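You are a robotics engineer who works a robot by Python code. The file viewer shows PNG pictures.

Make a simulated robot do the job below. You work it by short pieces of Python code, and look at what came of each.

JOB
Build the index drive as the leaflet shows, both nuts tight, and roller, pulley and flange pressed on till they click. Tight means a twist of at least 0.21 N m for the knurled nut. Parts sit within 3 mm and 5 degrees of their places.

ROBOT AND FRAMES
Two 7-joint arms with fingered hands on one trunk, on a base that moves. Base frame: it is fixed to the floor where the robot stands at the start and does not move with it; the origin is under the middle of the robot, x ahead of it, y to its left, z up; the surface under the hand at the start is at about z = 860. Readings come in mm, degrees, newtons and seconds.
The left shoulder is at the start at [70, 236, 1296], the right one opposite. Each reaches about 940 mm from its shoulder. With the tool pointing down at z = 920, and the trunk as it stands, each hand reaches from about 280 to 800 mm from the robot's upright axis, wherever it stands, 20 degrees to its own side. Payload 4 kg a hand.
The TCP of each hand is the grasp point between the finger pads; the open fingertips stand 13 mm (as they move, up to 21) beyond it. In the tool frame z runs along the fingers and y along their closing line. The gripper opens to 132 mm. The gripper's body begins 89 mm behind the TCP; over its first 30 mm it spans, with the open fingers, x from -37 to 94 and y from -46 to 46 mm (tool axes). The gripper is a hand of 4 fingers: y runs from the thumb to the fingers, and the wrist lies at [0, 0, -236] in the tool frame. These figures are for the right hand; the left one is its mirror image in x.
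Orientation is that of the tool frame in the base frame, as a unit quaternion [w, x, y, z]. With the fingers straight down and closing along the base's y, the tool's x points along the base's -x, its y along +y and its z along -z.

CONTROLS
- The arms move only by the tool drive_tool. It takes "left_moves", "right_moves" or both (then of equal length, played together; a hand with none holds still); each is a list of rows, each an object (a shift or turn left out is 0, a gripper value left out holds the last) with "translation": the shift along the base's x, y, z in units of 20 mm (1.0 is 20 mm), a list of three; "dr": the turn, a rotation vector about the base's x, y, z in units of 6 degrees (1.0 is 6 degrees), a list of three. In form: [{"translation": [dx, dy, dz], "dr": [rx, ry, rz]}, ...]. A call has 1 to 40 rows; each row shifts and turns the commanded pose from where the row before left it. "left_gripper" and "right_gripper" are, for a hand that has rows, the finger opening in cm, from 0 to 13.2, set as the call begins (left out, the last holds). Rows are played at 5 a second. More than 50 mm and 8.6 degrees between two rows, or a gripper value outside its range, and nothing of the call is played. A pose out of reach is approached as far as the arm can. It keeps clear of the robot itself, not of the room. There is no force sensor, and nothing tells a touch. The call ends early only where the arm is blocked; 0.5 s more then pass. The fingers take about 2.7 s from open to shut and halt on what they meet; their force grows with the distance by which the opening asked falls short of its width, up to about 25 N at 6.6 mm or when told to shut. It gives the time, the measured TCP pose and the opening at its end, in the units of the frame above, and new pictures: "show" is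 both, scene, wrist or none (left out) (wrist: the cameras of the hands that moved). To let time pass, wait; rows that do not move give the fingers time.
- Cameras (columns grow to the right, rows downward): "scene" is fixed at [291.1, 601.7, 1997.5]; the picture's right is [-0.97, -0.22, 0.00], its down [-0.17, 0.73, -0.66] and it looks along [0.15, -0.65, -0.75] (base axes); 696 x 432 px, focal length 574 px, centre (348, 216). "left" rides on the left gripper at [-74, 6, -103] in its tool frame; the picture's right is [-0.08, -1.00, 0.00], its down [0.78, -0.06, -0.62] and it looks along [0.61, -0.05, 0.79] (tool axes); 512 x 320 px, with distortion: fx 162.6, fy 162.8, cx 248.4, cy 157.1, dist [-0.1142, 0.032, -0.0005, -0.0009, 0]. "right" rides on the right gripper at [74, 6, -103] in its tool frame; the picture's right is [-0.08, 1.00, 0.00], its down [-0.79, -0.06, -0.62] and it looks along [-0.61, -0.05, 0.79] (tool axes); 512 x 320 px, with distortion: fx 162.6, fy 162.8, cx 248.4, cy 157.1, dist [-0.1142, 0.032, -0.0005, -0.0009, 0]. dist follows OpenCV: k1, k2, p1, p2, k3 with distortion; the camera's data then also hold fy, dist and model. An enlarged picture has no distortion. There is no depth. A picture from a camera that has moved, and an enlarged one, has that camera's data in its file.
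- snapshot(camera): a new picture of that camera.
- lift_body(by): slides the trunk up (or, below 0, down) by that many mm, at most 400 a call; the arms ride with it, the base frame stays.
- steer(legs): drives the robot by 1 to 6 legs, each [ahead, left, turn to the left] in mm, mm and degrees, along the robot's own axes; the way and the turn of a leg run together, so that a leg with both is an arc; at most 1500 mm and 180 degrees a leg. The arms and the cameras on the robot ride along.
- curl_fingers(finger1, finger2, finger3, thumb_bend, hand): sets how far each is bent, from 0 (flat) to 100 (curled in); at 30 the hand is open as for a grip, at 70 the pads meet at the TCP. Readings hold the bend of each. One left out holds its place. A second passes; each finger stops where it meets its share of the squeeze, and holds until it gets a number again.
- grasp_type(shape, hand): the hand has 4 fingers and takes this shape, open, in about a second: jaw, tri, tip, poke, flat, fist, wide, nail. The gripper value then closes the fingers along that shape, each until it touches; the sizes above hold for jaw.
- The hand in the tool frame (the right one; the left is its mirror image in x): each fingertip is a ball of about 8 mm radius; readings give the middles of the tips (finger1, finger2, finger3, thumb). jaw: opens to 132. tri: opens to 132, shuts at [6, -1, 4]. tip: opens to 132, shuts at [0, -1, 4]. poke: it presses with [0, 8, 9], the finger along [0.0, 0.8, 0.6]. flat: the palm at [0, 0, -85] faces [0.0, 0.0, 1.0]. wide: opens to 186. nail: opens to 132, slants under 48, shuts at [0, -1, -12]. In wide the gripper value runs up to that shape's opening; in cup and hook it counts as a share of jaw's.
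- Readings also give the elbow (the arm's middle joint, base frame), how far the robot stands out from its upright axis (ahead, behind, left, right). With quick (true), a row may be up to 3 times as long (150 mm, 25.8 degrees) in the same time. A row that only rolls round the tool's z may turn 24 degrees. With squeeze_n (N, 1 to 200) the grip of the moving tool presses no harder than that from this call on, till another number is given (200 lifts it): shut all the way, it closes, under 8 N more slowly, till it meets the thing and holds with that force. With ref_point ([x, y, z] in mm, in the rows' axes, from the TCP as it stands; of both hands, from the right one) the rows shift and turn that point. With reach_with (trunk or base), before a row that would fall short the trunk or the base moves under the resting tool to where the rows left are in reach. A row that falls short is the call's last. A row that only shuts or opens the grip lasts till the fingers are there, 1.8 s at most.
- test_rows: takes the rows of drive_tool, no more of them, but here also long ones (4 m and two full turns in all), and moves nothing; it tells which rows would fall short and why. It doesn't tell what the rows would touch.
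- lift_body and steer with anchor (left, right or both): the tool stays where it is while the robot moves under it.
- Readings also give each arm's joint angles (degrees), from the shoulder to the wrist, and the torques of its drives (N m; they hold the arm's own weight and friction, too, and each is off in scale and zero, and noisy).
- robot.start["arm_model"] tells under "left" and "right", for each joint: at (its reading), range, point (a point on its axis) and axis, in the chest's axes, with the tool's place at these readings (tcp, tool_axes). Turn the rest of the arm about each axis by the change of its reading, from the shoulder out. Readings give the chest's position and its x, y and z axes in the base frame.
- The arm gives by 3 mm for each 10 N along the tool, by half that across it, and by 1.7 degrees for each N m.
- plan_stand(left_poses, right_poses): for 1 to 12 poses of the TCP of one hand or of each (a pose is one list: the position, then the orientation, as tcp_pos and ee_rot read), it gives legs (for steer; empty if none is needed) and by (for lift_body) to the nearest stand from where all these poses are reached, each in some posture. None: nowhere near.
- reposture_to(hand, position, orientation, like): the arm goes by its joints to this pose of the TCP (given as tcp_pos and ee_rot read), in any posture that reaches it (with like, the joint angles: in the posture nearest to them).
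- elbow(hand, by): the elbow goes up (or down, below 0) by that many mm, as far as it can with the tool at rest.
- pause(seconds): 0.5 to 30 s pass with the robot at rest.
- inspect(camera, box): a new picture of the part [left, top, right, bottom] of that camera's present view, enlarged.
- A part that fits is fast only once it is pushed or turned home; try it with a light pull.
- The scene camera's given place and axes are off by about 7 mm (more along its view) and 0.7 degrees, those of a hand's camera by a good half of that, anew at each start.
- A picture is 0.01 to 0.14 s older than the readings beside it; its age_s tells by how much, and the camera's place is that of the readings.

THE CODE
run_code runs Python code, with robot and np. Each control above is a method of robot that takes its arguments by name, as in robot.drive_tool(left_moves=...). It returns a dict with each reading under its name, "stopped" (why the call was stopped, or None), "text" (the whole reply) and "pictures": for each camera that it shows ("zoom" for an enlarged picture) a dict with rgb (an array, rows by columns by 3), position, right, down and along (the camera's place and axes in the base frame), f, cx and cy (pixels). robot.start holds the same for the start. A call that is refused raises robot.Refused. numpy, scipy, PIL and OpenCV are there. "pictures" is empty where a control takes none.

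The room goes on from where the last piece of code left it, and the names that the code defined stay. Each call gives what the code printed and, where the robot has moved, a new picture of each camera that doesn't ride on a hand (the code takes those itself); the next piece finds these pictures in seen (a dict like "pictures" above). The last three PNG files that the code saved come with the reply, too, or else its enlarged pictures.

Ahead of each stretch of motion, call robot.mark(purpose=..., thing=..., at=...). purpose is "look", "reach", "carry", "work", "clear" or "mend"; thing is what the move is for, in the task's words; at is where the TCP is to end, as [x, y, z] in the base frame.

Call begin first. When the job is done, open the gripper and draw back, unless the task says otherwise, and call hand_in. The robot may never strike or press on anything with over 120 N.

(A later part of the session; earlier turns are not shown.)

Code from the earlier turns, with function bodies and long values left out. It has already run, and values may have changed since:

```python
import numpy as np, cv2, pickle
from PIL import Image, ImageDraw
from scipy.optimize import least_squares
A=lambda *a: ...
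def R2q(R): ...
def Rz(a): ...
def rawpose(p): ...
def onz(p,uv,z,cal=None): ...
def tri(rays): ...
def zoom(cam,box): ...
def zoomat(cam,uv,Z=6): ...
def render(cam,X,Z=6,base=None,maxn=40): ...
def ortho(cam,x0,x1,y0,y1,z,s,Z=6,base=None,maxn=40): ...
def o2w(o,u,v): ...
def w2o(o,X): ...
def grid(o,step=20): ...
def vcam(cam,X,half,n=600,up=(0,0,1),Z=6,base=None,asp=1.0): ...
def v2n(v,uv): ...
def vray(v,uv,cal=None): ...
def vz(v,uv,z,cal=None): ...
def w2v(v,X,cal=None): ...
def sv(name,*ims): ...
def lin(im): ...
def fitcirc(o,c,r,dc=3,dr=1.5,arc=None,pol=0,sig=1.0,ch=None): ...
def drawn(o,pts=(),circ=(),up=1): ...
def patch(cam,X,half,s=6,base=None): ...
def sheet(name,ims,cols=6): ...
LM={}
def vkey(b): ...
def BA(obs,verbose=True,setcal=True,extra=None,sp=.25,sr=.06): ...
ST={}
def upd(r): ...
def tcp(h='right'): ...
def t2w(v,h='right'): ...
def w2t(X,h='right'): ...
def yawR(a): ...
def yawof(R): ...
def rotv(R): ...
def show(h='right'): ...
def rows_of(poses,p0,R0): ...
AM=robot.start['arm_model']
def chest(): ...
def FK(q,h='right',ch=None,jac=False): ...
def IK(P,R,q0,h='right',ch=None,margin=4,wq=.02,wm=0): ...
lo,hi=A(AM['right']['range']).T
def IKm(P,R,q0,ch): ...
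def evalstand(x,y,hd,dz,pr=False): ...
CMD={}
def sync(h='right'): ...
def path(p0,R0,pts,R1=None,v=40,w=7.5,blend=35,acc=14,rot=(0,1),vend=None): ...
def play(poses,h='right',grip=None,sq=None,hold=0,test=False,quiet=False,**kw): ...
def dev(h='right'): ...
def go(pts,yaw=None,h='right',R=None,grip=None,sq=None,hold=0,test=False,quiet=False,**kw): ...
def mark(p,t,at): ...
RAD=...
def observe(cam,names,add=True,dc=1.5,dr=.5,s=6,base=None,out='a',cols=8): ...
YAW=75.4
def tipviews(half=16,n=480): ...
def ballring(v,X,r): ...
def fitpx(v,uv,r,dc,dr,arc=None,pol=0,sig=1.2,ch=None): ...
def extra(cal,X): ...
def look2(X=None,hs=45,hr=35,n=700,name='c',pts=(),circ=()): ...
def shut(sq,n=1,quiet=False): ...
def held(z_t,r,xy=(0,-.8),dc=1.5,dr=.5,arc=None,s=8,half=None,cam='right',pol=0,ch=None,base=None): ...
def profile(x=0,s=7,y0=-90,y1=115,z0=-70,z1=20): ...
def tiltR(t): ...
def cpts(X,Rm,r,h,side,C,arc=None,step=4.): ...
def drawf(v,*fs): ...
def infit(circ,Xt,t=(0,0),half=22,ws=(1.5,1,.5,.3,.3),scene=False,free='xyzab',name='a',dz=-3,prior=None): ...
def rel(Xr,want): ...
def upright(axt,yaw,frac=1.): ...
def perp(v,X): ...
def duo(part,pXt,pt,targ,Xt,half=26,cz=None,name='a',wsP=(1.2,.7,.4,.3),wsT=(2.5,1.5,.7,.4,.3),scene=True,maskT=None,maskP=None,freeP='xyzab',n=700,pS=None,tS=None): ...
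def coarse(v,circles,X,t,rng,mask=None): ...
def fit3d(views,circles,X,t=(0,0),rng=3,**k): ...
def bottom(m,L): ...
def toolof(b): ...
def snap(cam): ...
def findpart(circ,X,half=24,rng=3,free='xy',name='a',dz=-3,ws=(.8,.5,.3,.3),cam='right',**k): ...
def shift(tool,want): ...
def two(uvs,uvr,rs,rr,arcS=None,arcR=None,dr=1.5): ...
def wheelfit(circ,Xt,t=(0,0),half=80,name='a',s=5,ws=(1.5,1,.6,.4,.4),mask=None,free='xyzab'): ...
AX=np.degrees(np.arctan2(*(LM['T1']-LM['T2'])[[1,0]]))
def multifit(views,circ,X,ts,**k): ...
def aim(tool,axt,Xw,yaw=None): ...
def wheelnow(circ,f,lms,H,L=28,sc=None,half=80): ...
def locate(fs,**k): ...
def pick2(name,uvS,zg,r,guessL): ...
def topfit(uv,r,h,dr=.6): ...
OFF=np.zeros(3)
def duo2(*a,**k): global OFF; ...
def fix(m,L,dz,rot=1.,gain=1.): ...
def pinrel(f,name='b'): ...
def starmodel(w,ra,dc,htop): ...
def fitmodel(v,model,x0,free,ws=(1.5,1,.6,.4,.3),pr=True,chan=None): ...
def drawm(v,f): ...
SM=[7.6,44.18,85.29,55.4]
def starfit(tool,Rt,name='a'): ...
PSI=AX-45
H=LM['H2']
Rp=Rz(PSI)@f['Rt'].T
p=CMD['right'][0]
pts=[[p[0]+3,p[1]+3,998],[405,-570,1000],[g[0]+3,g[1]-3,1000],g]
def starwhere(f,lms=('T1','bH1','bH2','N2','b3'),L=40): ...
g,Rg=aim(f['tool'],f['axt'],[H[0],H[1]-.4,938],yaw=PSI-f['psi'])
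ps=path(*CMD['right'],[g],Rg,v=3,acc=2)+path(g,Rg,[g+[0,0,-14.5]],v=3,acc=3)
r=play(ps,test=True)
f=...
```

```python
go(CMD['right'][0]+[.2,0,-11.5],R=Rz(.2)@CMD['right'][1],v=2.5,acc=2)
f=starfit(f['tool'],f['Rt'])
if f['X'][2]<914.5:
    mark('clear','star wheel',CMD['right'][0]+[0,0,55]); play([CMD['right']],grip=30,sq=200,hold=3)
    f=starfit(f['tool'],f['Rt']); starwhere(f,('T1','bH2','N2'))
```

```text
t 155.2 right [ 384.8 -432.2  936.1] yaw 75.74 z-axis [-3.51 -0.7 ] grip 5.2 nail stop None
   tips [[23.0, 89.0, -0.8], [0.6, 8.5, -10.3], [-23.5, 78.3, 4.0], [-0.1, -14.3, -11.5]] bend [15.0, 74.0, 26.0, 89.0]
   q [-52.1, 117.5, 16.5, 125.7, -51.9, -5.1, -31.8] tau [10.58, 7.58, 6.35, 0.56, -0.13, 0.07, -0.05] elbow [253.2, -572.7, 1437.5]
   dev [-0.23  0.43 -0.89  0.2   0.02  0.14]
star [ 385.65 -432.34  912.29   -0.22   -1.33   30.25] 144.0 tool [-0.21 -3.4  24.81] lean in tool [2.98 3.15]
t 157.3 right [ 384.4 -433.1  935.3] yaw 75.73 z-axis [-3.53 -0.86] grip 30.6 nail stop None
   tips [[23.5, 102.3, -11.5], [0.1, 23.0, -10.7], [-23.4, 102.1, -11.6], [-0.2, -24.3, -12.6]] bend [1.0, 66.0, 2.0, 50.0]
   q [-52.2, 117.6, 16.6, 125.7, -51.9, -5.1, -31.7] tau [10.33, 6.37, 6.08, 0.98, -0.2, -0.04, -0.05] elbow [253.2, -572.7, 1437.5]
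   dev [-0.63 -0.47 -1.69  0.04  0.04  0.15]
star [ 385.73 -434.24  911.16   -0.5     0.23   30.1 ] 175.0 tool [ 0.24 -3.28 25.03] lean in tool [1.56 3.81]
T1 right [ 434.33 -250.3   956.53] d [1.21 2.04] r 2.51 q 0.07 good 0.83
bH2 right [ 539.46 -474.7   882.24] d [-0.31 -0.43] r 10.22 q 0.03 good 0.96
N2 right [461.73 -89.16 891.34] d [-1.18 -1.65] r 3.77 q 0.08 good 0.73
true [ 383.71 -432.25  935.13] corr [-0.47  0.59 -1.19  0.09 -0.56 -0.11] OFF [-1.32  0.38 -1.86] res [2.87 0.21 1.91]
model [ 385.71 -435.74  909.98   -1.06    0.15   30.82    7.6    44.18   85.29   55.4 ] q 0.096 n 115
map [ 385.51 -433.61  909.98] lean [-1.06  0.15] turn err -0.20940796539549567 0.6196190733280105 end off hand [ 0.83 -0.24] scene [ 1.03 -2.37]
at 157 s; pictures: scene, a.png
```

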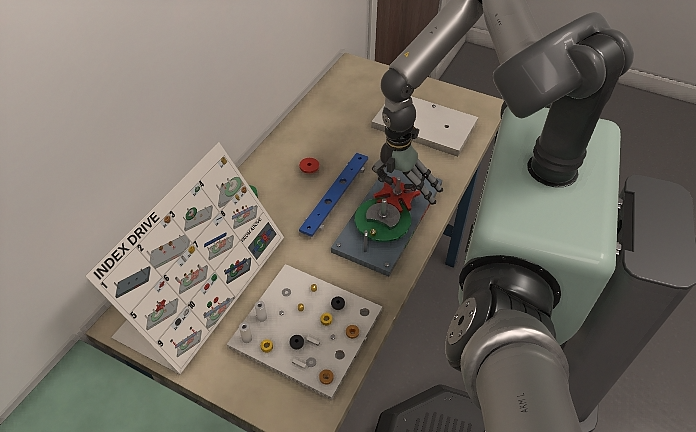

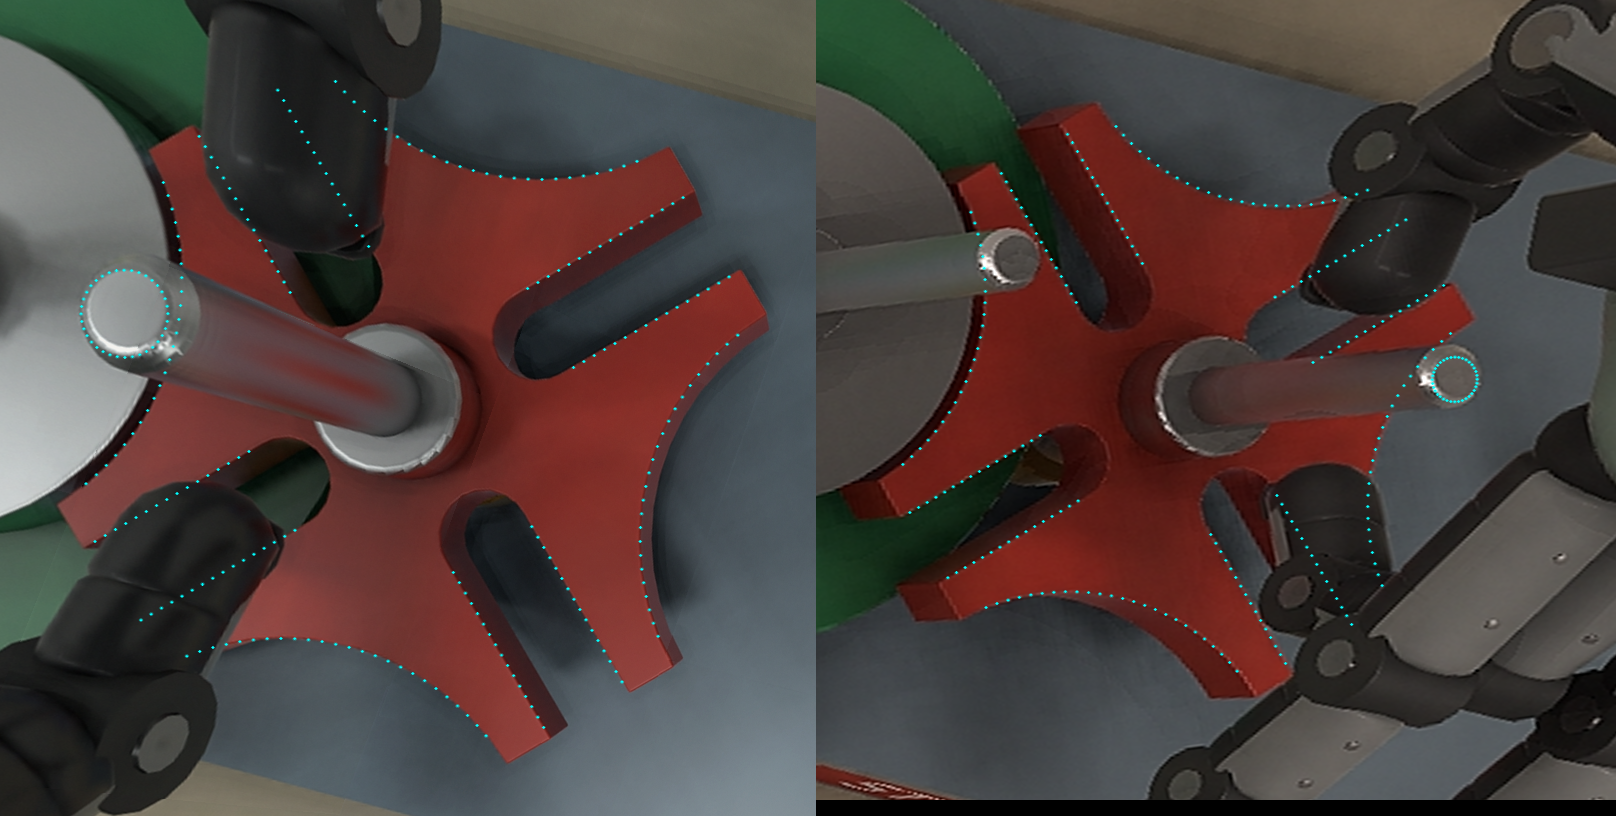

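```python
def swing(P0,R0,P1,R1,like):
    q0,e0=IK(A(P0),R0,A(ST['right_joint angles']),wq=.05); q1,e1=IK(A(P1),R1,A(like),wm=1); low=[]
    pts=np.array([[0,-60,-10],[0,0,0],[23,110,-4],[-23,110,-4],[95,0,-89],[0,-72,-50]])
    for t in np.linspace(0,1,13):
        P,R,_=FK(q0+(q1-q0)*t); W=P+pts@R.T; i=W[:,2].argmin(); low.append(np.r_[P,W[i]])
    print(q0,round(e0,1),q1,round(e1,1)); print(np.round(low)); return q1
q1=swing([384,-433,1030],yawR(YAW),[600,-40,1020],yawR(YAW),[105,-5,-120,75,-62,22,5])
```

```text
[-25.02 109.88  10.13 133.68 -66.01   2.36 -31.14] 0.1 [ 106.86    1.46 -118.58   87.61  -62.4    18.05    4.88] 0.0
[[ 384. -433. 1030.  384. -433. 1030.]
 [ 389. -432. 1014.  389. -432. 1014.]
 [ 401. -408.  994.  401. -408.  994.]
 [ 422. -365.  976.  467. -407.  973.]
 [ 448. -306.  966.  491. -348.  955.]
 [ 474. -237.  966.  518. -276.  949.]
 [ 493. -166.  974.  539. -200.  953.]
 [ 504. -100.  985.  553. -129.  963.]
 [ 508.  -47.  994.  560.  -71.  973.]
 [ 512.  -13.  998.  566.  -33.  980.]
 [ 524.   -1.  997.  581.  -19.  986.]
 [ 552.  -11. 1000.  611.  -28.  998.]
 [ 600.  -40. 1020.  600.  -40. 1020.]]
at 157 s; pictures: none, as the robot has not moved
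```

```python
P1=A(615,-25,1050); q1=swing([392,-420,1095],yawR(YAW),P1,yawR(YAW),[110,-5,-120,75,-62,25,5])
p=CMD['right'][0]; mark('clear','star wheel',[392,-420,1095])
ps=path(*CMD['right'],[[p[0]+2,p[1],1000],[392,-420,1095]],yawR(YAW),v=45,acc=12,blend=15,rot=(.35,1))
r=play(ps,test=True)
if 'every row' in r['text']:
    play(ps); mark('reach','spacer',LM['SP1']+[0,0,-20])
    r=upd(robot.reposture_to(hand='right',position=P1.tolist(),orientation=R2q(yawR(YAW)),like=q1.tolist())); CMD['right']=(P1,yawR(YAW)); show()
    g=LM['SP1']+[0,0,8]-yawR(YAW)@A(0,-.8,0); go([g+[0,0,35],g],grip=34,v=35,acc=10)
    b=snap('right'); va=vcam('right',LM['SP1']+[0,0,-14],34,700,base=b); vs=vcam('scene',LM['SP1']+[0,0,-14],34,700); sv('a',va,vs)
    sv('b',ortho('scene',300,490,-580,-230,911,3.5))
```

```text
[-18.19 111.57  17.2  135.89 -73.49  12.64 -27.06] 0.1 [ 110.21   -1.63 -118.88   83.29  -62.75   23.46    4.02] 0.0
[[ 392. -420. 1095.  392. -420. 1095.]
 [ 401. -418. 1079.  401. -418. 1079.]
 [ 417. -397. 1059.  417. -397. 1059.]
 [ 441. -357. 1042.  487. -397. 1037.]
 [ 469. -301. 1031.  513. -340. 1019.]
 [ 494. -234. 1030.  540. -270. 1011.]
 [ 513. -162. 1035.  560. -193. 1012.]
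 [ 521.  -95. 1042.  571. -120. 1017.]
 [ 523.  -40. 1045.  575.  -60. 1022.]
 [ 525.   -3. 1042.  579.  -21. 1022.]
 [ 536.   11. 1035.  593.   -5. 1022.]
 [ 565.    3. 1033.  624.  -13. 1030.]
 [ 615.  -25. 1050.  615.  -25. 1050.]]
8 every row is in reach
right fingertips at the last pose, as now bent (base frame): [[286.0, -416.0, 1106.0], [369.0, -414.0, 1105.0], [299.0, -372.0, 1106.0], [415.0, -426.0, 1107.0]]
t 159.4 right [ 391.7 -419.5 1094.8] yaw 75.37 z-axis [ 0.16 -0.02] grip 30.6 nail stop None
   tips [[23.5, 102.3, -11.5], [0.1, 23.0, -10.7], [-23.4, 102.1, -11.6], [-0.2, -24.3, -12.6]] bend [1.0, 66.0, 2.0, 50.0]
   q [-15.2, 113.7, 13.3, 137.1, -70.7, 12.9, -26.0] tau [6.7, 11.84, 6.89, -2.01, 0.01, 0.01, 0.09] elbow [163.4, -575.4, 1491.3]
   dev [-0.3   0.5  -0.2  -0.02 -0.16 -0.03]
t 165.3 right [ 614.8  -23.9 1049.1] yaw 75.37 z-axis [-0.25 -0.05] grip 30.6 nail stop None
   tips [[23.5, 102.3, -11.5], [0.1, 23.0, -10.7], [-23.4, 102.1, -11.6], [-0.2, -24.3, -12.6]] bend [1.0, 66.0, 2.0, 50.0]
   q [108.9, -0.5, -116.2, 83.9, -65.5, 21.5, 3.3] tau [19.38, 2.37, 8.16, -2.42, -0.03, -0.11, -0.01] elbow [461.9, -260.3, 1455.3]
t 167.1 right [620.7 -18.6 933.3] yaw 75.37 z-axis [-0.25 -0.05] grip 33.1 nail stop None
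   tips [[23.5, 102.3, -11.5], [-0.9, 25.6, -11.9], [-23.4, 102.1, -11.6], [-0.2, -25.1, -12.9]] bend [1.0, 64.0, 2.0, 47.0]
   q [96.7, -5.3, -123.5, 74.9, -58.2, 15.0, 1.0] tau [19.98, 0.33, 6.69, -1.82, 0.03, -0.14, -0.02] elbow [472.9, -232.0, 1381.6]
   dev [-0.94  0.55 -1.7  -0.05  0.25 -0.03]
at 167 s; pictures: scene, a.png, b.png
```

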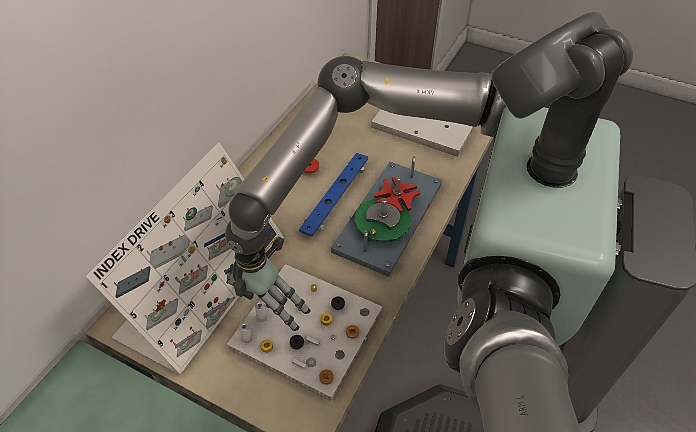

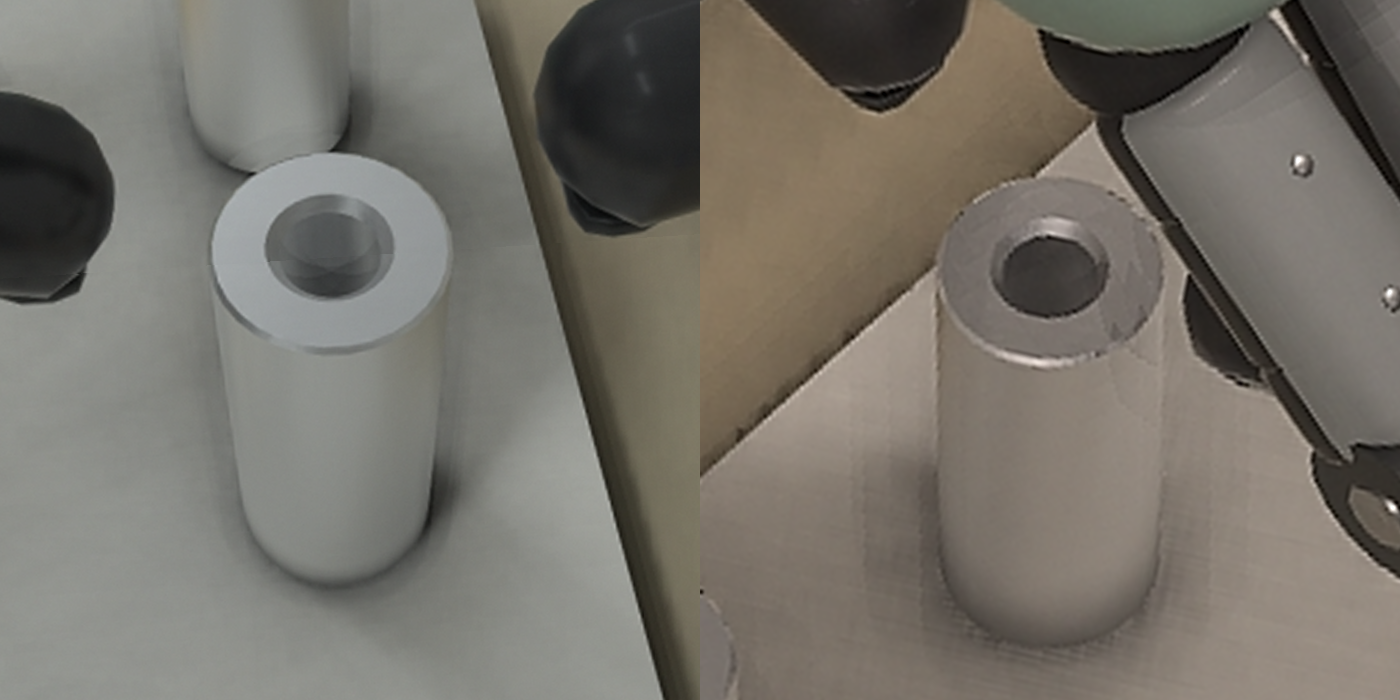

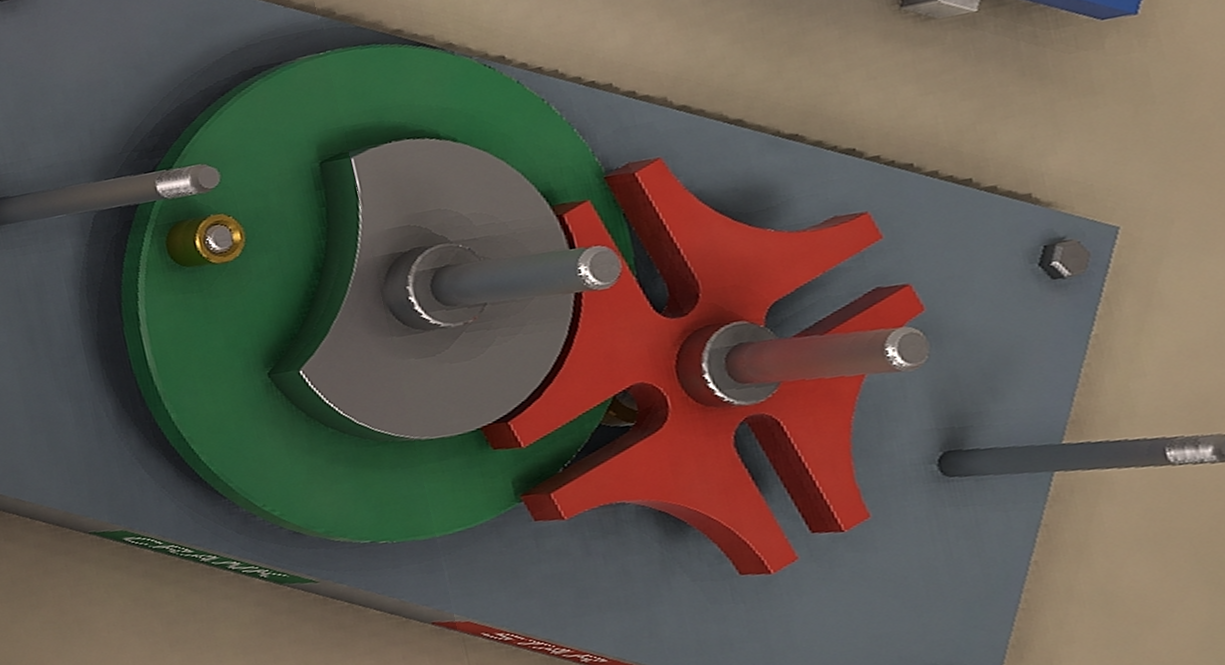

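```python
SPC=[(5.7,0,'all'),(10.4,0,'all'),(11,-50.3,'nearn')]
g=fit3d([vs],[(5.7,0,'all'),(10.7,-.3,'far'),(11,-50.3,'nearn')],LM['SP1'],free='xy',rfree=[0],hfree=[2],ws=(1,.6,.4,.3),rng=1)
f=fit3d([va],SPC,LM['SP1']+[0,0,tcp()[0][2]-CMD['right'][0][2]+.5],free='xy',rfree=[0,1],hfree=[2],ws=(1,.6,.4,.3)); f['tool']=w2t(f['X']); print(f['tool'],tcp()[0],CMD['right'][0])
sv('b',drawf(va,f),drawf(vs,g))
SPC=[(f['r'][0],0,'all'),(f['r'][1],0,'all'),(11,g['h'][2],'nearn')]
p=CMD['right'][0]+shift(f['tool'],(0,-.8)); dz=-20.5-f['tool'][2]
go([p+[0,0,-8],p+[0,0,dz]],v=10,acc=6,blend=4)
shut(12,4)
mark('carry','spacer',LM['T2']+[0,0,-45])
go(CMD['right'][0]+[0,0,25],v=9,acc=3)
f=infit(SPC,[0,-1,-20.5],half=34,dz=-14,ws=(1.5,1,.6,.4,.3))
Rp=upright(f['axt'],YAW); g=LM['T2']+[0,0,51+7]-Rp@f['tool']
p=CMD['right'][0]; pts=[[p[0]-15,p[1]-20,985],[490,-400,1000],[g[0]+20,g[1],g[2]+4],g]
ps=path(*CMD['right'],pts,Rp,blend=[30,80,10],v=34,acc=8,rot=(.1,.7)); r=play(ps,test=True)
```

```text
fit [622.62 -19.68 927.  ] lean [0. 0.] r [ 5.74 10.7  11.  ] h [  0.    -0.3  -51.99] q 0.048 n 148
fit [621.77 -16.35 926.98] lean [0. 0.] r [ 5.84 10.64 11.  ] h [  0.     0.   -51.56] q 0.028 n 191
[-3.99 -0.61  7.49] [620.21 -20.04 934.48] [621.64 -19.15 935.  ]
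t 168.4 right [623.  -15.3 904.9] yaw 75.37 z-axis [-0.25 -0.05] grip 33.1 nail stop None
   tips [[23.5, 102.3, -11.5], [-0.9, 25.6, -11.9], [-23.4, 102.1, -11.6], [-0.2, -25.1, -12.9]] bend [1.0, 64.0, 2.0, 47.0]
   q [93.3, -7.0, -125.1, 71.1, -56.8, 14.1, -0.1] tau [20.4, -0.49, 6.59, -1.27, 0.0, -0.11, -0.09] elbow [475.8, -220.5, 1361.9]
   dev [ 0.55 -0.06 -2.11 -0.05  0.25 -0.03]
t 170.6 right [623.1 -14.3 907.2] yaw 75.37 z-axis [-0.25 -0.05] grip 16.5 nail stop None
   tips [[23.1, 88.7, -1.1], [-0.2, 14.8, -10.8], [-23.1, 80.5, 2.7], [0.2, -19.6, -12.8]] bend [15.0, 71.0, 24.0, 53.0]
   q [93.4, -7.0, -125.0, 71.3, -56.8, 14.0, 0.0] tau [20.16, 0.35, 6.36, -2.16, -0.05, 0.01, 0.02] elbow [478.0, -224.9, 1361.7]
   dev [ 0.65  0.94  0.19 -0.05  0.25 -0.03]
t 172.1 right [622.5 -15.3 931.8] yaw 75.37 z-axis [-0.32  0.04] grip 16.5 nail stop None
   tips [[23.1, 88.7, -1.1], [-0.2, 14.8, -10.8], [-22.4, 77.5, 3.1], [0.2, -19.6, -12.8]] bend [15.0, 71.0, 27.0, 53.0]
   q [96.1, -5.8, -123.2, 74.0, -58.6, 14.7, 0.7] tau [20.02, 0.29, 7.22, -1.5, -0.06, -0.04, 0.1] elbow [476.3, -229.2, 1377.3]
   dev [ 0.05 -0.06 -0.21  0.04  0.32 -0.03]
fit [621.76 -15.76 953.42] lean [-1.22 -0.43] r [ 5.84 10.64 11.  ] h [  0.     0.   -51.99] q 0.028 n 204
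   in tool [  0.89  -0.97 -20.41] lean in tool [0.86 1.2 ]
23 every row is in reach
right fingertips at the last pose, as now bent (base frame): [[266.0, -531.0, 997.0], [344.0, -527.0, 1005.0], [289.0, -490.0, 992.0], [377.0, -536.0, 1007.0]]
at 172 s; pictures: scene, b.png, a.png
```

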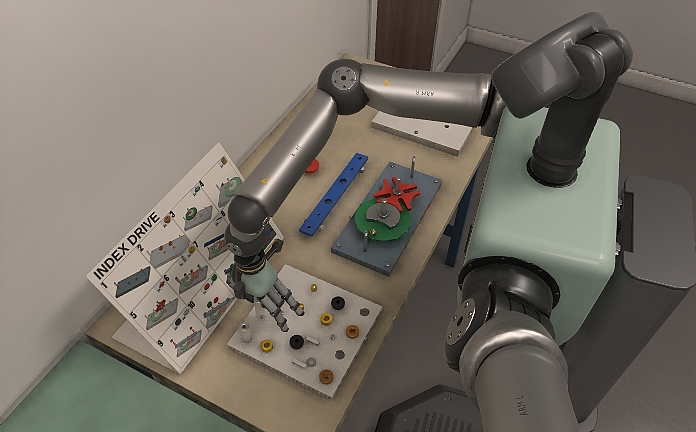

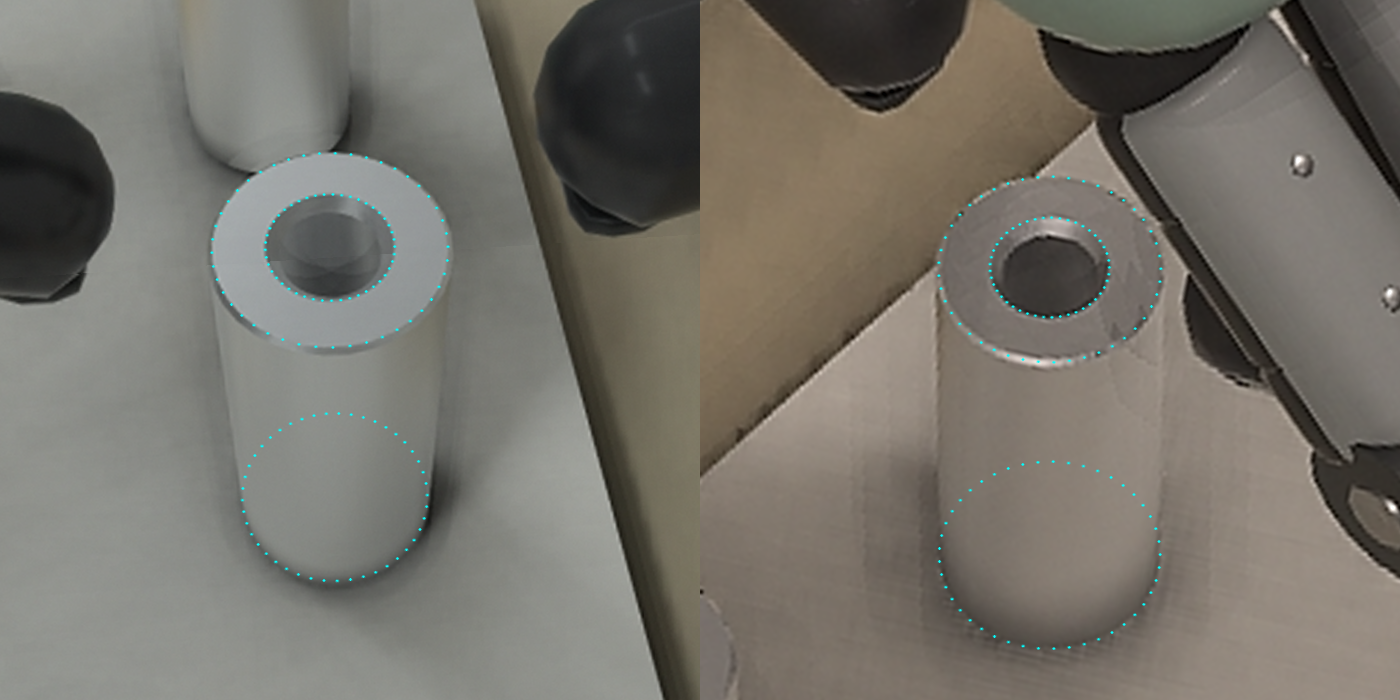

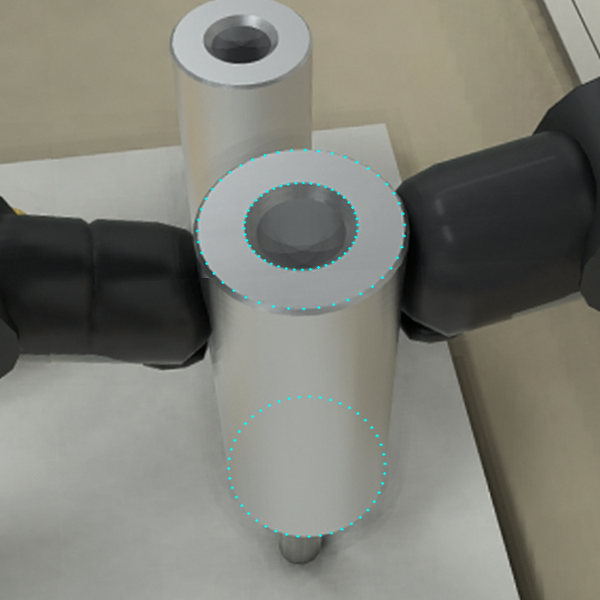

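```python
g=LM['T2']+[0,0,52+7]-Rp@f['tool']; p=CMD['right'][0]
out=[[p[0],p[1],992],[500,-330,1003],[g[0]+30,g[1]+5,g[2]+6],g]
ps=path(*CMD['right'],out,Rp,blend=[22,80,10],v=70,acc=35,rot=(.15,.7))
dn=path(g,Rp,[g+[0,0,-80]],v=40,acc=40)
for back in ([[g[0],g[1],975],[470,-500,985],[630,30,985],[638,39,935]],[[g[0],g[1],975],[400,-430,995],[630,30,985],[638,39,935]]):
    bk=path(*dn[-1],back,yawR(YAW),v=70,acc=35,blend=20); play(ps+dn+bk,test=True)
```

```text
28 right hand would fall short: row 11, 12 (row 11: joint 5 at its end (1 is at the shoulder); short by 19.0 mm and 0.0 degrees; another posture of the arm reaches the last pose; with reach_with the robot looks for a place from which the rows are in reach)
right fingertips at the last pose, as now bent (base frame): [[546.0, 39.0, 936.0], [623.0, 43.0, 946.0], [569.0, 81.0, 932.0], [656.0, 34.0, 948.0]]
28 right hand would fall short: row 11, 12 (row 11: joint 5 at its end (1 is at the shoulder); short by 19.0 mm and 0.0 degrees; another posture of the arm reaches the last pose; with reach_with the robot looks for a place from which the rows are in reach)
right fingertips at the last pose, as now bent (base frame): [[546.0, 39.0, 936.0], [623.0, 43.0, 946.0], [569.0, 81.0, 932.0], [656.0, 34.0, 948.0]]
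at 172 s; pictures: scene
```

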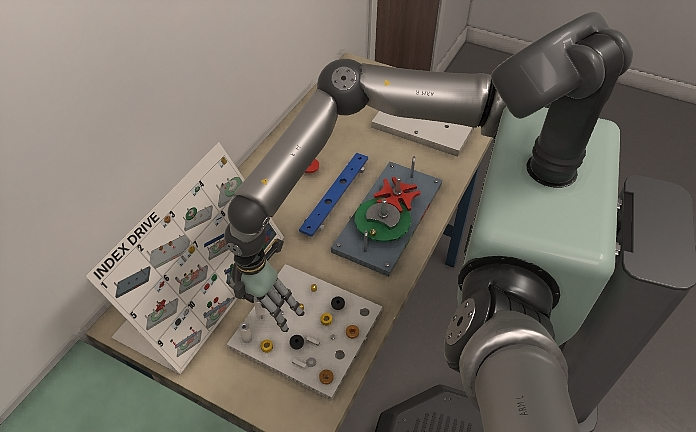

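```python
targets={'B1':(446,90,873),'W1':(486,63,873),'C1':(588,50,873),'SP2':(638,39,907),'W2':(588,-95,873),'T1h':(433,-252,1000),'T1':(433,-252,935),'H2h':(385,-433,990),'T2h':(359,-532,1000),'T2':(359,-532,930),'Br':(550,-433,872),'Fl':(648,-522,865)}
def IKm(P,R,q0,ch):
    def f(q):
        p,r,pts=FK(q,'right',ch); m=np.minimum(q-lo,hi-q); m[3]=min(hi[3]-q[3],q[3]-12)
        return np.concatenate([p-P,5*rotv(r@R.T),.5*np.exp(-m/12)])
    s=least_squares(f,q0,max_nfev=40); q=s.x; m=np.minimum(q-lo,hi-q); m[3]=min(hi[3]-q[3],q[3]-12)
    return q,m.min()-np.linalg.norm(s.fun[:6])
print(ST['trunk travel left (down, up)'])
for dz in (100,130,155): print(dz,evalstand(88,-12.5,-5.8,dz,pr=True))
```

```text
[-836.0, 104.0]
B1 [  74.  -14. -114.   82.  -68.  -12.   16.] 8.8 [ 459. -170. 1294.]
W1 [  76.  -10. -114.   80.  -66.  -10.   10.] 12.5 [ 466. -193. 1303.]
C1 [  77.  -14. -115.   57.  -65.    1.   -6.] 9.1 [ 463. -173. 1308.]
SP2 [  81.  -16. -117.   48.  -66.    9.  -13.] 6.6 [ 465. -159. 1328.]
W2 [  82.    8. -119.   80.  -59.   -2.   -8.] 25.1 [ 474. -307. 1334.]
T1h [ 103.   44. -125.  132.  -64.   -9.    2.] 12.5 [ 377. -498. 1438.]
T1 [  90.   43. -123.  124.  -62.  -17.   -4.] 19.6 [ 382. -497. 1380.]
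H2h [ 103.   82. -124.  128.  -72.  -11.  -37.] 12.1 [ 175. -597. 1395.]
T2h [ 29.  97. -51. 120. -68.  -5. -57.] 16.1 [ 107. -598. 1422.]
T2 [ 46.  91. -77. 113. -61. -11. -61.] 23.0 [ 123. -599. 1383.]
Br [  80.   52. -115.   86.  -57.   -4.  -47.] 27.3 [ 337. -531. 1342.]
Fl [  77.   36. -118.   43.  -57.   17.  -66.] 27.2 [ 401. -461. 1314.]
100 (np.float64(6.6), 'SP2')
B1 [  69.  -14. -113.   77.  -68.  -16.   11.] 9.0 [ 448. -170. 1295.]
W1 [  71.  -10. -113.   75.  -66.  -13.    5.] 12.7 [ 456. -192. 1302.]
C1 [  70.  -14. -109.   49.  -67.   -6.  -15.] 8.6 [ 450. -168. 1301.]
SP2 [  76.  -19. -118.   41.  -64.    9.  -16.] 4.4 [ 455. -146. 1336.]
W2 [  78.    7. -118.   75.  -58.   -4.  -12.] 25.6 [ 468. -302. 1336.]
T1h [  97.   44. -124.  128.  -64.  -13.   -1.] 15.5 [ 381. -498. 1441.]
T1 [  84.   43. -121.  121.  -61.  -20.   -8.] 23.0 [ 380. -496. 1383.]
H2h [  93.   81. -120.  125.  -67.  -14.  -40.] 16.6 [ 184. -596. 1415.]
T2h [ 16.  96. -43. 117. -63.  -7. -58.] 20.9 [ 118. -599. 1444.]
T2 [ 63.  88. -99. 110. -56. -12. -63.] 27.8 [ 135. -599. 1402.]
Br [  75.   51. -113.   82.  -55.   -5.  -49.] 29.4 [ 340. -523. 1351.]
Fl [  73.   32. -120.   36.  -53.   21.  -66.] 23.6 [ 408. -440. 1320.]
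130 (np.float64(4.4), 'SP2')
B1 [  62.  -13. -110.   72.  -69.  -22.    4.] 10.0 [ 433. -174. 1287.]
W1 [  66.  -10. -111.   70.  -66.  -17.   -0.] 12.8 [ 444. -192. 1301.]
C1 [  64.  -16. -103.   41.  -67.  -13.  -24.] 7.5 [ 435. -158. 1299.]
SP2 [  72.  -21. -119.   33.  -64.    8.  -20.] 1.8 [ 443. -130. 1339.]
W2 [  74.    7. -117.   70.  -58.   -6.  -15.] 26.0 [ 462. -297. 1338.]
T1h [  92.   43. -123.  126.  -63.  -16.   -3.] 18.4 [ 382. -497. 1444.]
T1 [  80.   43. -120.  117.  -60.  -23.  -11.] 24.4 [ 377. -494. 1387.]
H2h [  86.   79. -117.  122.  -64.  -17.  -42.] 20.3 [ 191. -595. 1430.]
T2h [ 12.  93. -42. 115. -61.  -9. -60.] 22.9 [ 123. -600. 1452.]
T2 [ 60.  86. -99. 107. -52. -13. -64.] 31.8 [ 146. -598. 1417.]
Br [  71.   49. -111.   78.  -53.   -5.  -51.] 31.1 [ 342. -516. 1358.]
Fl [  70.   28. -128.   29.  -47.   28.  -62.] 17.2 [ 413. -419. 1325.]
155 (np.float64(1.8), 'SP2')
at 172 s; pictures: none, as the robot has not moved
```

```python
show(); print(CMD['right'][0], OFF, YAW, f.keys() if isinstance(f,dict) else f)
print({k:np.round(v,1).tolist() for k,v in LM.items()})
b=snap('scene'); Image.fromarray(cv2.resize(b['rgb'],None,fx=2,fy=2,interpolation=cv2.INTER_CUBIC)).save('s.png')
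b=snap('right'); Image.fromarray(cv2.resize(b['rgb'],None,fx=2,fy=2,interpolation=cv2.INTER_CUBIC)).save('r.png')
```

```text
t 172.1 right [620.99 -14.68 933.01] yaw 75.38 z-axis [-0.16 -0.1 ] grip 16.5 nail stop None
   tips [[23.1, 88.7, -1.1], [-0.2, 14.8, -10.8], [-22.4, 77.5, 3.1], [0.2, -19.6, -12.8]] bend [15.0, 71.0, 27.0, 53.0]
   q [96.1, -5.8, -123.2, 74.0, -58.6, 14.7, 0.7] tau [20.02, 0.29, 7.22, -1.5, -0.06, -0.04, 0.1] elbow [476.3, -229.2, 1377.3]
[622.45 -15.24 932.01] [-1.32  0.38 -1.86] 75.4 dict_keys(['X', 't', 'cs', 'r', 'h', 'ax', 'tool', 'axt', 'v'])
{'B1': [446.3, 90.1, 885.0], 'B2': [431.1, 32.1, 885.1], 'B3': [415.7, -25.7, 885.0], 'B4': [400.5, -83.7, 885.0], 'C1': [588.6, 49.8, 887.7], 'C2': [479.4, -42.8, 887.7], 'H1': [407.0, -351.4, 879.9], 'H2': [385.4, -433.5, 879.9], 'N2': [462.9, -87.5, 891.3], 'T1': [433.1, -252.3, 956.5], 'W1': [486.2, 63.1, 878.0], 'W2': [588.0, -95.0, 878.0], 'bH1': [561.4, -392.3, 882.0], 'bH2': [539.8, -474.3, 882.2], 'bO1': [574.8, -341.6, 882.0], 'bO2': [526.3, -525.0, 882.2], 'T2': [359.1, -532.5, 956.5], 'bT1': [587.5, -292.5, 882.0], 'bT2': [513.6, -573.4, 882.2], 'N1': [527.4, 28.2, 891.4], 'Gtop': [426.4, -800.5, 964.7], 'Gpin': [368.8, -818.0, 908.4], 'b1': [446.3, 89.8, 885.0], 'b2': [431.0, 31.8, 885.0], 'b3': [415.7, -26.0, 885.0], 'b4': [401.4, -83.3, 885.8], 'Gdisc': [426.7, -801.8, 896.7], 'Glock': [426.5, -802.2, 908.3], 'Ghub': [426.8, -802.4, 916.1], 'R': [574.9, -15.0, 887.5], 'SP1': [622.4, -19.4, 927.0], 'SP2': [637.7, 38.8, 927.0], 'pin': [422.9, -294.2, 911.5], 'Gt': [407.5, -350.6, 968.0]}
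at 172 s; pictures: s.png, r.png
```

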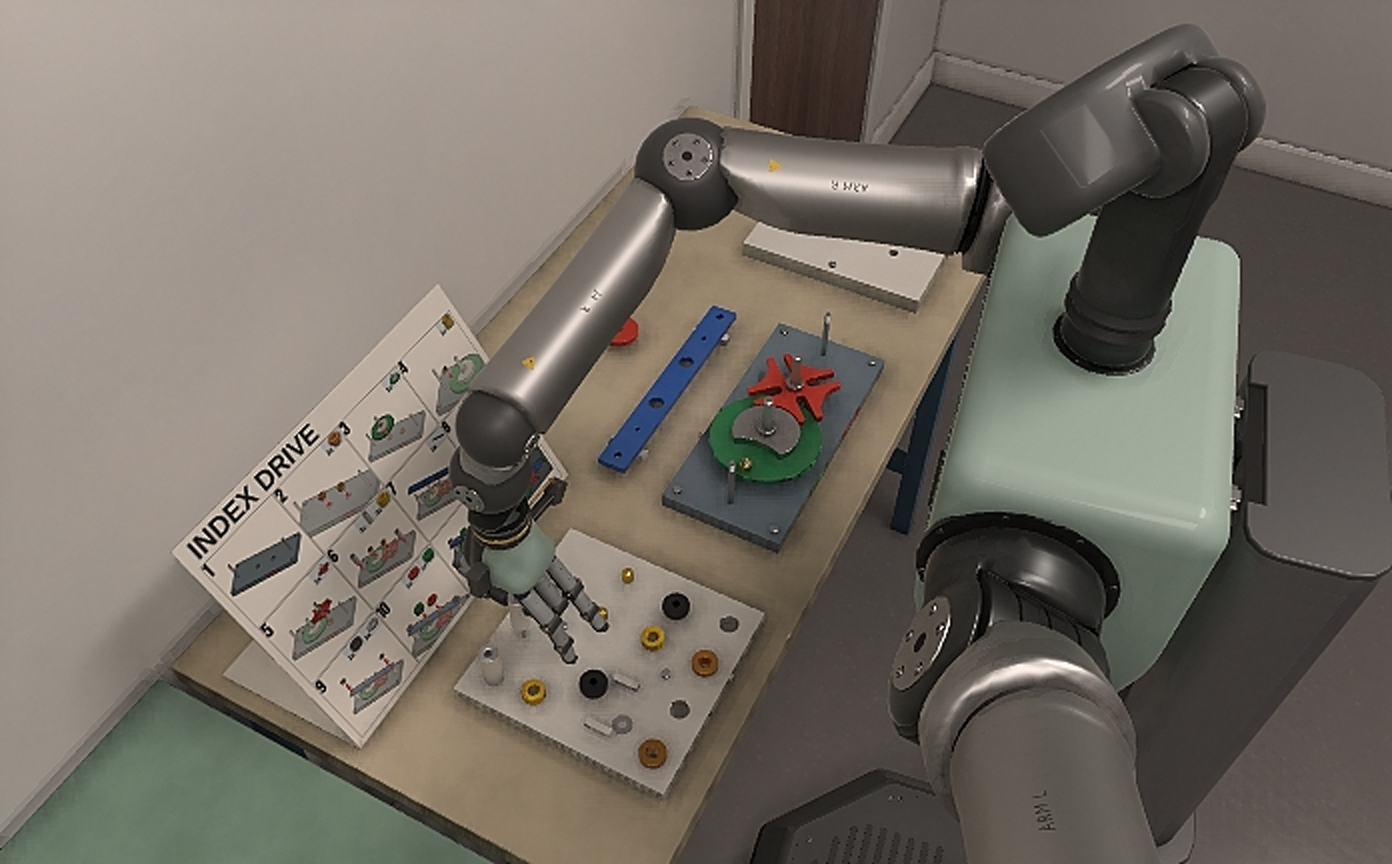

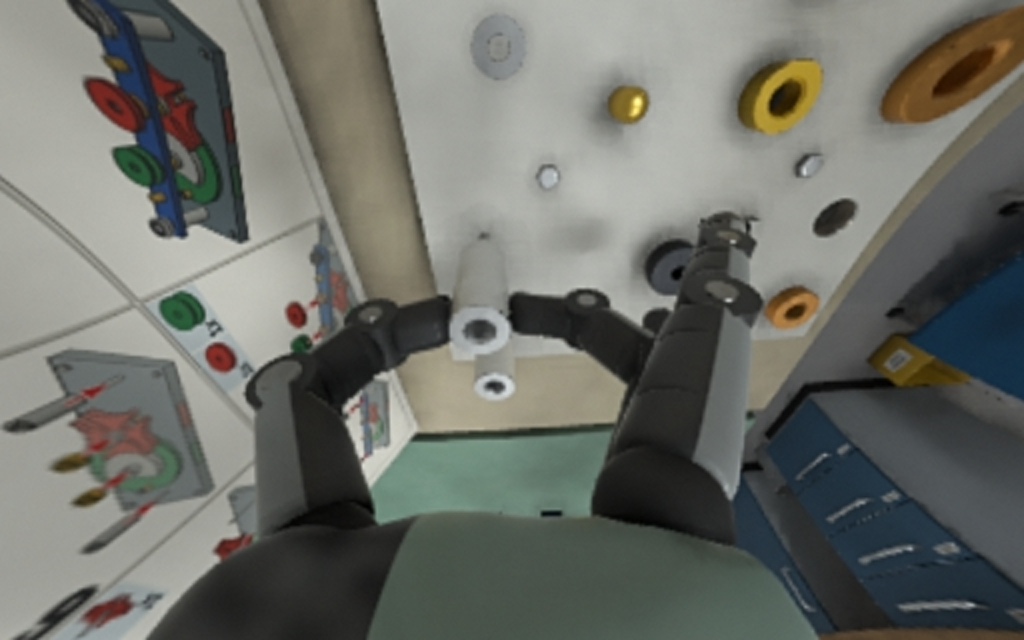

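```python
mark('carry','spacer',[359,-532,1000])
p0=tcp()[0].copy()
r=upd(robot.lift_body(by=55)); show()
print('moved',tcp()[0]-p0)
CMD['right']=(CMD['right'][0]+[0,0,55],CMD['right'][1])
f=infit(SPC,f['tool'],np.degrees((tcp()[1]@f['axt'])[:2]),half=45,scene=True,dz=-25)
```

```text
t 173.4 right [620.8 -16.3 987.8] yaw 75.37 z-axis [-0.25 -0.05] grip 16.5 nail stop None
   tips [[23.1, 88.7, -1.1], [-0.2, 14.8, -10.8], [-22.4, 77.5, 3.1], [0.2, -19.6, -12.8]] bend [15.0, 71.0, 27.0, 53.0]
   q [97.3, -6.0, -124.0, 74.8, -57.7, 15.7, 1.7] tau [20.36, 0.8, 7.46, -1.63, -0.14, -0.12, 0.0] elbow [475.5, -226.5, 1436.0]
moved [-0.19 -1.62 54.79]
fit [ 622.62  -16.3  1009.04] lean [-1.26 -0.61] r [ 5.84 10.64 11.  ] h [  0.     0.   -51.99] q 0.031 n 205
   in tool [  1.05  -0.93 -20.67] lean in tool [0.98 1.33]
at 173 s; pictures: scene, a.png
```

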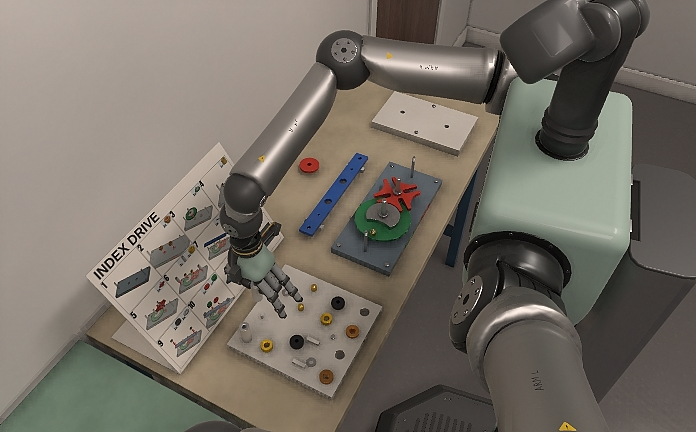

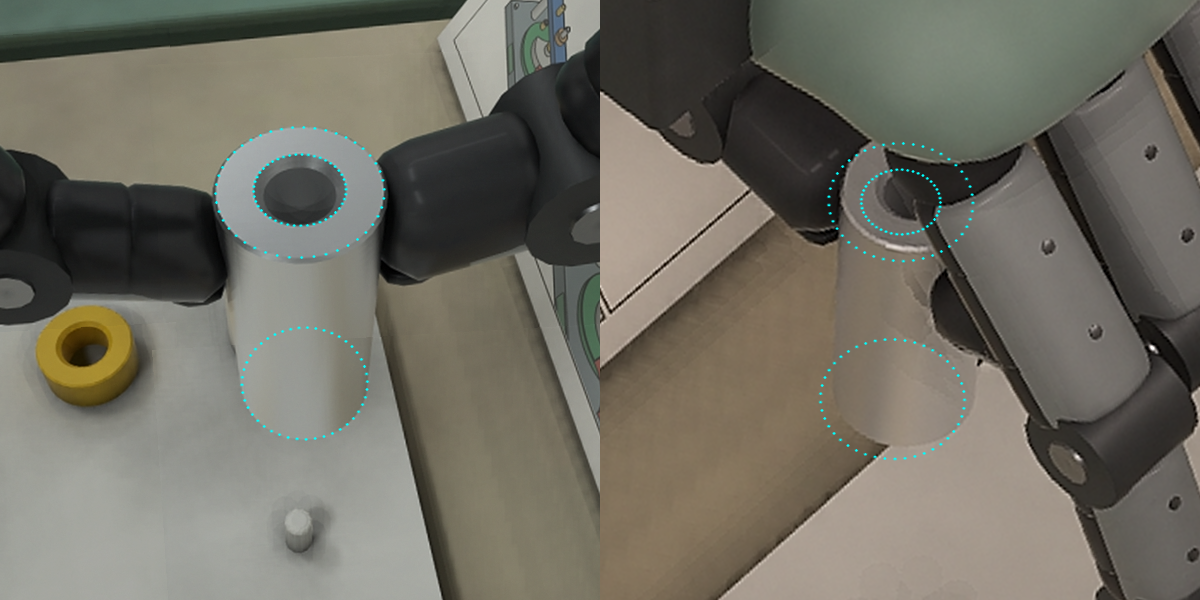

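```python
Rp=upright(f['axt'],YAW)
P=LM['T2']+[0,0,52+9]-Rp@f['tool']
print(P)
p0=CMD['right'][0]
ps=path(*CMD['right'],[p0+[-40,-70,38],P+[25,50,28],P],Rp,v=46,blend=40)
play(ps,test=True)
q=A(ST['right_joint angles'])
for p,R in ps:
    q,e=IK(p,R,q,wq=.05); print(p.round(),q.round(),round(e,2))
print(AM['right']['range'])
```

```text
[ 357.95 -531.46  996.87]
17 every row is in reach
right fingertips at the last pose, as now bent (base frame): [[266.0, -531.0, 1000.0], [343.0, -527.0, 1008.0], [289.0, -490.0, 995.0], [376.0, -536.0, 1009.0]]
[620. -20. 990.] [  98.   -5. -124.   76.  -57.   15.    2.] 0.0
[611. -36. 998.] [  99.   -2. -123.   81.  -58.   14.    3.] 0.01
[ 596.  -62. 1012.] [ 101.    4. -123.   89.  -58.   12.    4.] 0.01
[ 576.  -98. 1023.] [ 104.   10. -123.   97.  -58.   10.    4.] 0.01
[ 557. -137. 1025.] [ 105.   16. -125.  104.  -58.    8.    4.] 0.01
[ 537. -175. 1025.] [ 107.   23. -127.  110.  -57.    6.    2.] 0.01
[ 518. -214. 1025.] [ 109.   29. -129.  115.  -57.    3.   -0.] 0.01
[ 498. -252. 1025.] [ 110.   36. -132.  119.  -57.    2.   -4.] 0.01
[ 479. -291. 1025.] [ 113.   42. -135.  122.  -57.   -0.   -8.] 0.01
[ 460. -329. 1025.] [ 115.   50. -139.  125.  -58.   -1.  -14.] 0.01
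[ 440. -368. 1025.] [ 118.   57. -143.  126.  -59.   -3.  -21.] 0.01
[ 421. -406. 1025.] [ 120.   67. -143.  126.  -64.   -4.  -29.] 0.02
[ 401. -445. 1025.] [ 123.   76. -143.  125.  -70.   -5.  -37.] 0.02
[ 382. -483. 1020.] [ 125.   85. -143.  122.  -74.   -7.  -47.] 0.02
[ 368. -510. 1009.] [ 125.   91. -143.  119.  -76.   -8.  -54.] 0.01
[ 361. -526. 1000.] [ 125.   93. -143.  117.  -76.   -9.  -58.] 0.01
[ 358. -531.  997.] [ 125.   94. -143.  116.  -76.  -10.  -59.] 0.0
[[-66.0, 170.0], [-23.0, 147.0], [-147.0, 147.0], [2.0, 144.0], [-84.0, 84.0], [-115.0, 115.0], [-172.0, 172.0]]
at 173 s; pictures: scene
```

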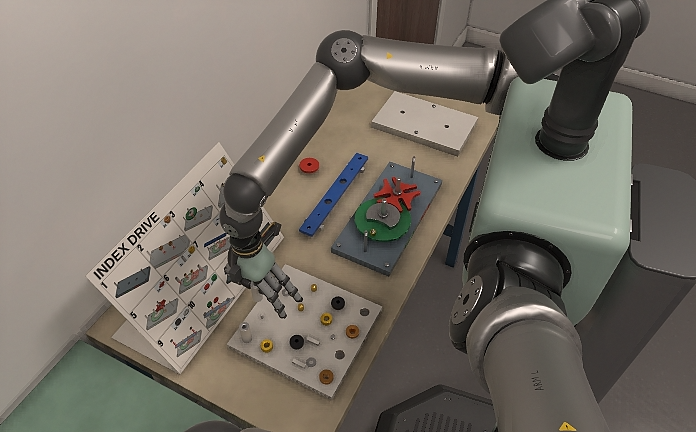

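```python
mark('carry','spacer',P)
play(ps)
STUD=[(3.0,0,'all')]
a,b=look2(LM['T2']+[0,0,20],hs=55,hr=55)
```

```text
t 177.6 right [ 357.4 -529.8  997.7] yaw 75.45 z-axis [-1.53 -0.46] grip 16.1 nail stop None
   tips [[23.1, 88.7, -1.1], [-0.2, 14.8, -10.8], [-22.4, 77.5, 3.1], [0.2, -19.6, -12.8]] bend [15.0, 72.0, 27.0, 53.0]
   q [107.8, 92.7, -127.5, 116.7, -74.2, -9.4, -58.4] tau [5.24, -6.31, 8.0, 2.01, -0.11, 0.04, 0.0] elbow [108.1, -602.5, 1399.4]
   dev [-0.55  1.66  0.83  0.16 -0.01  0.06]
at 178 s; pictures: scene, c.png
```

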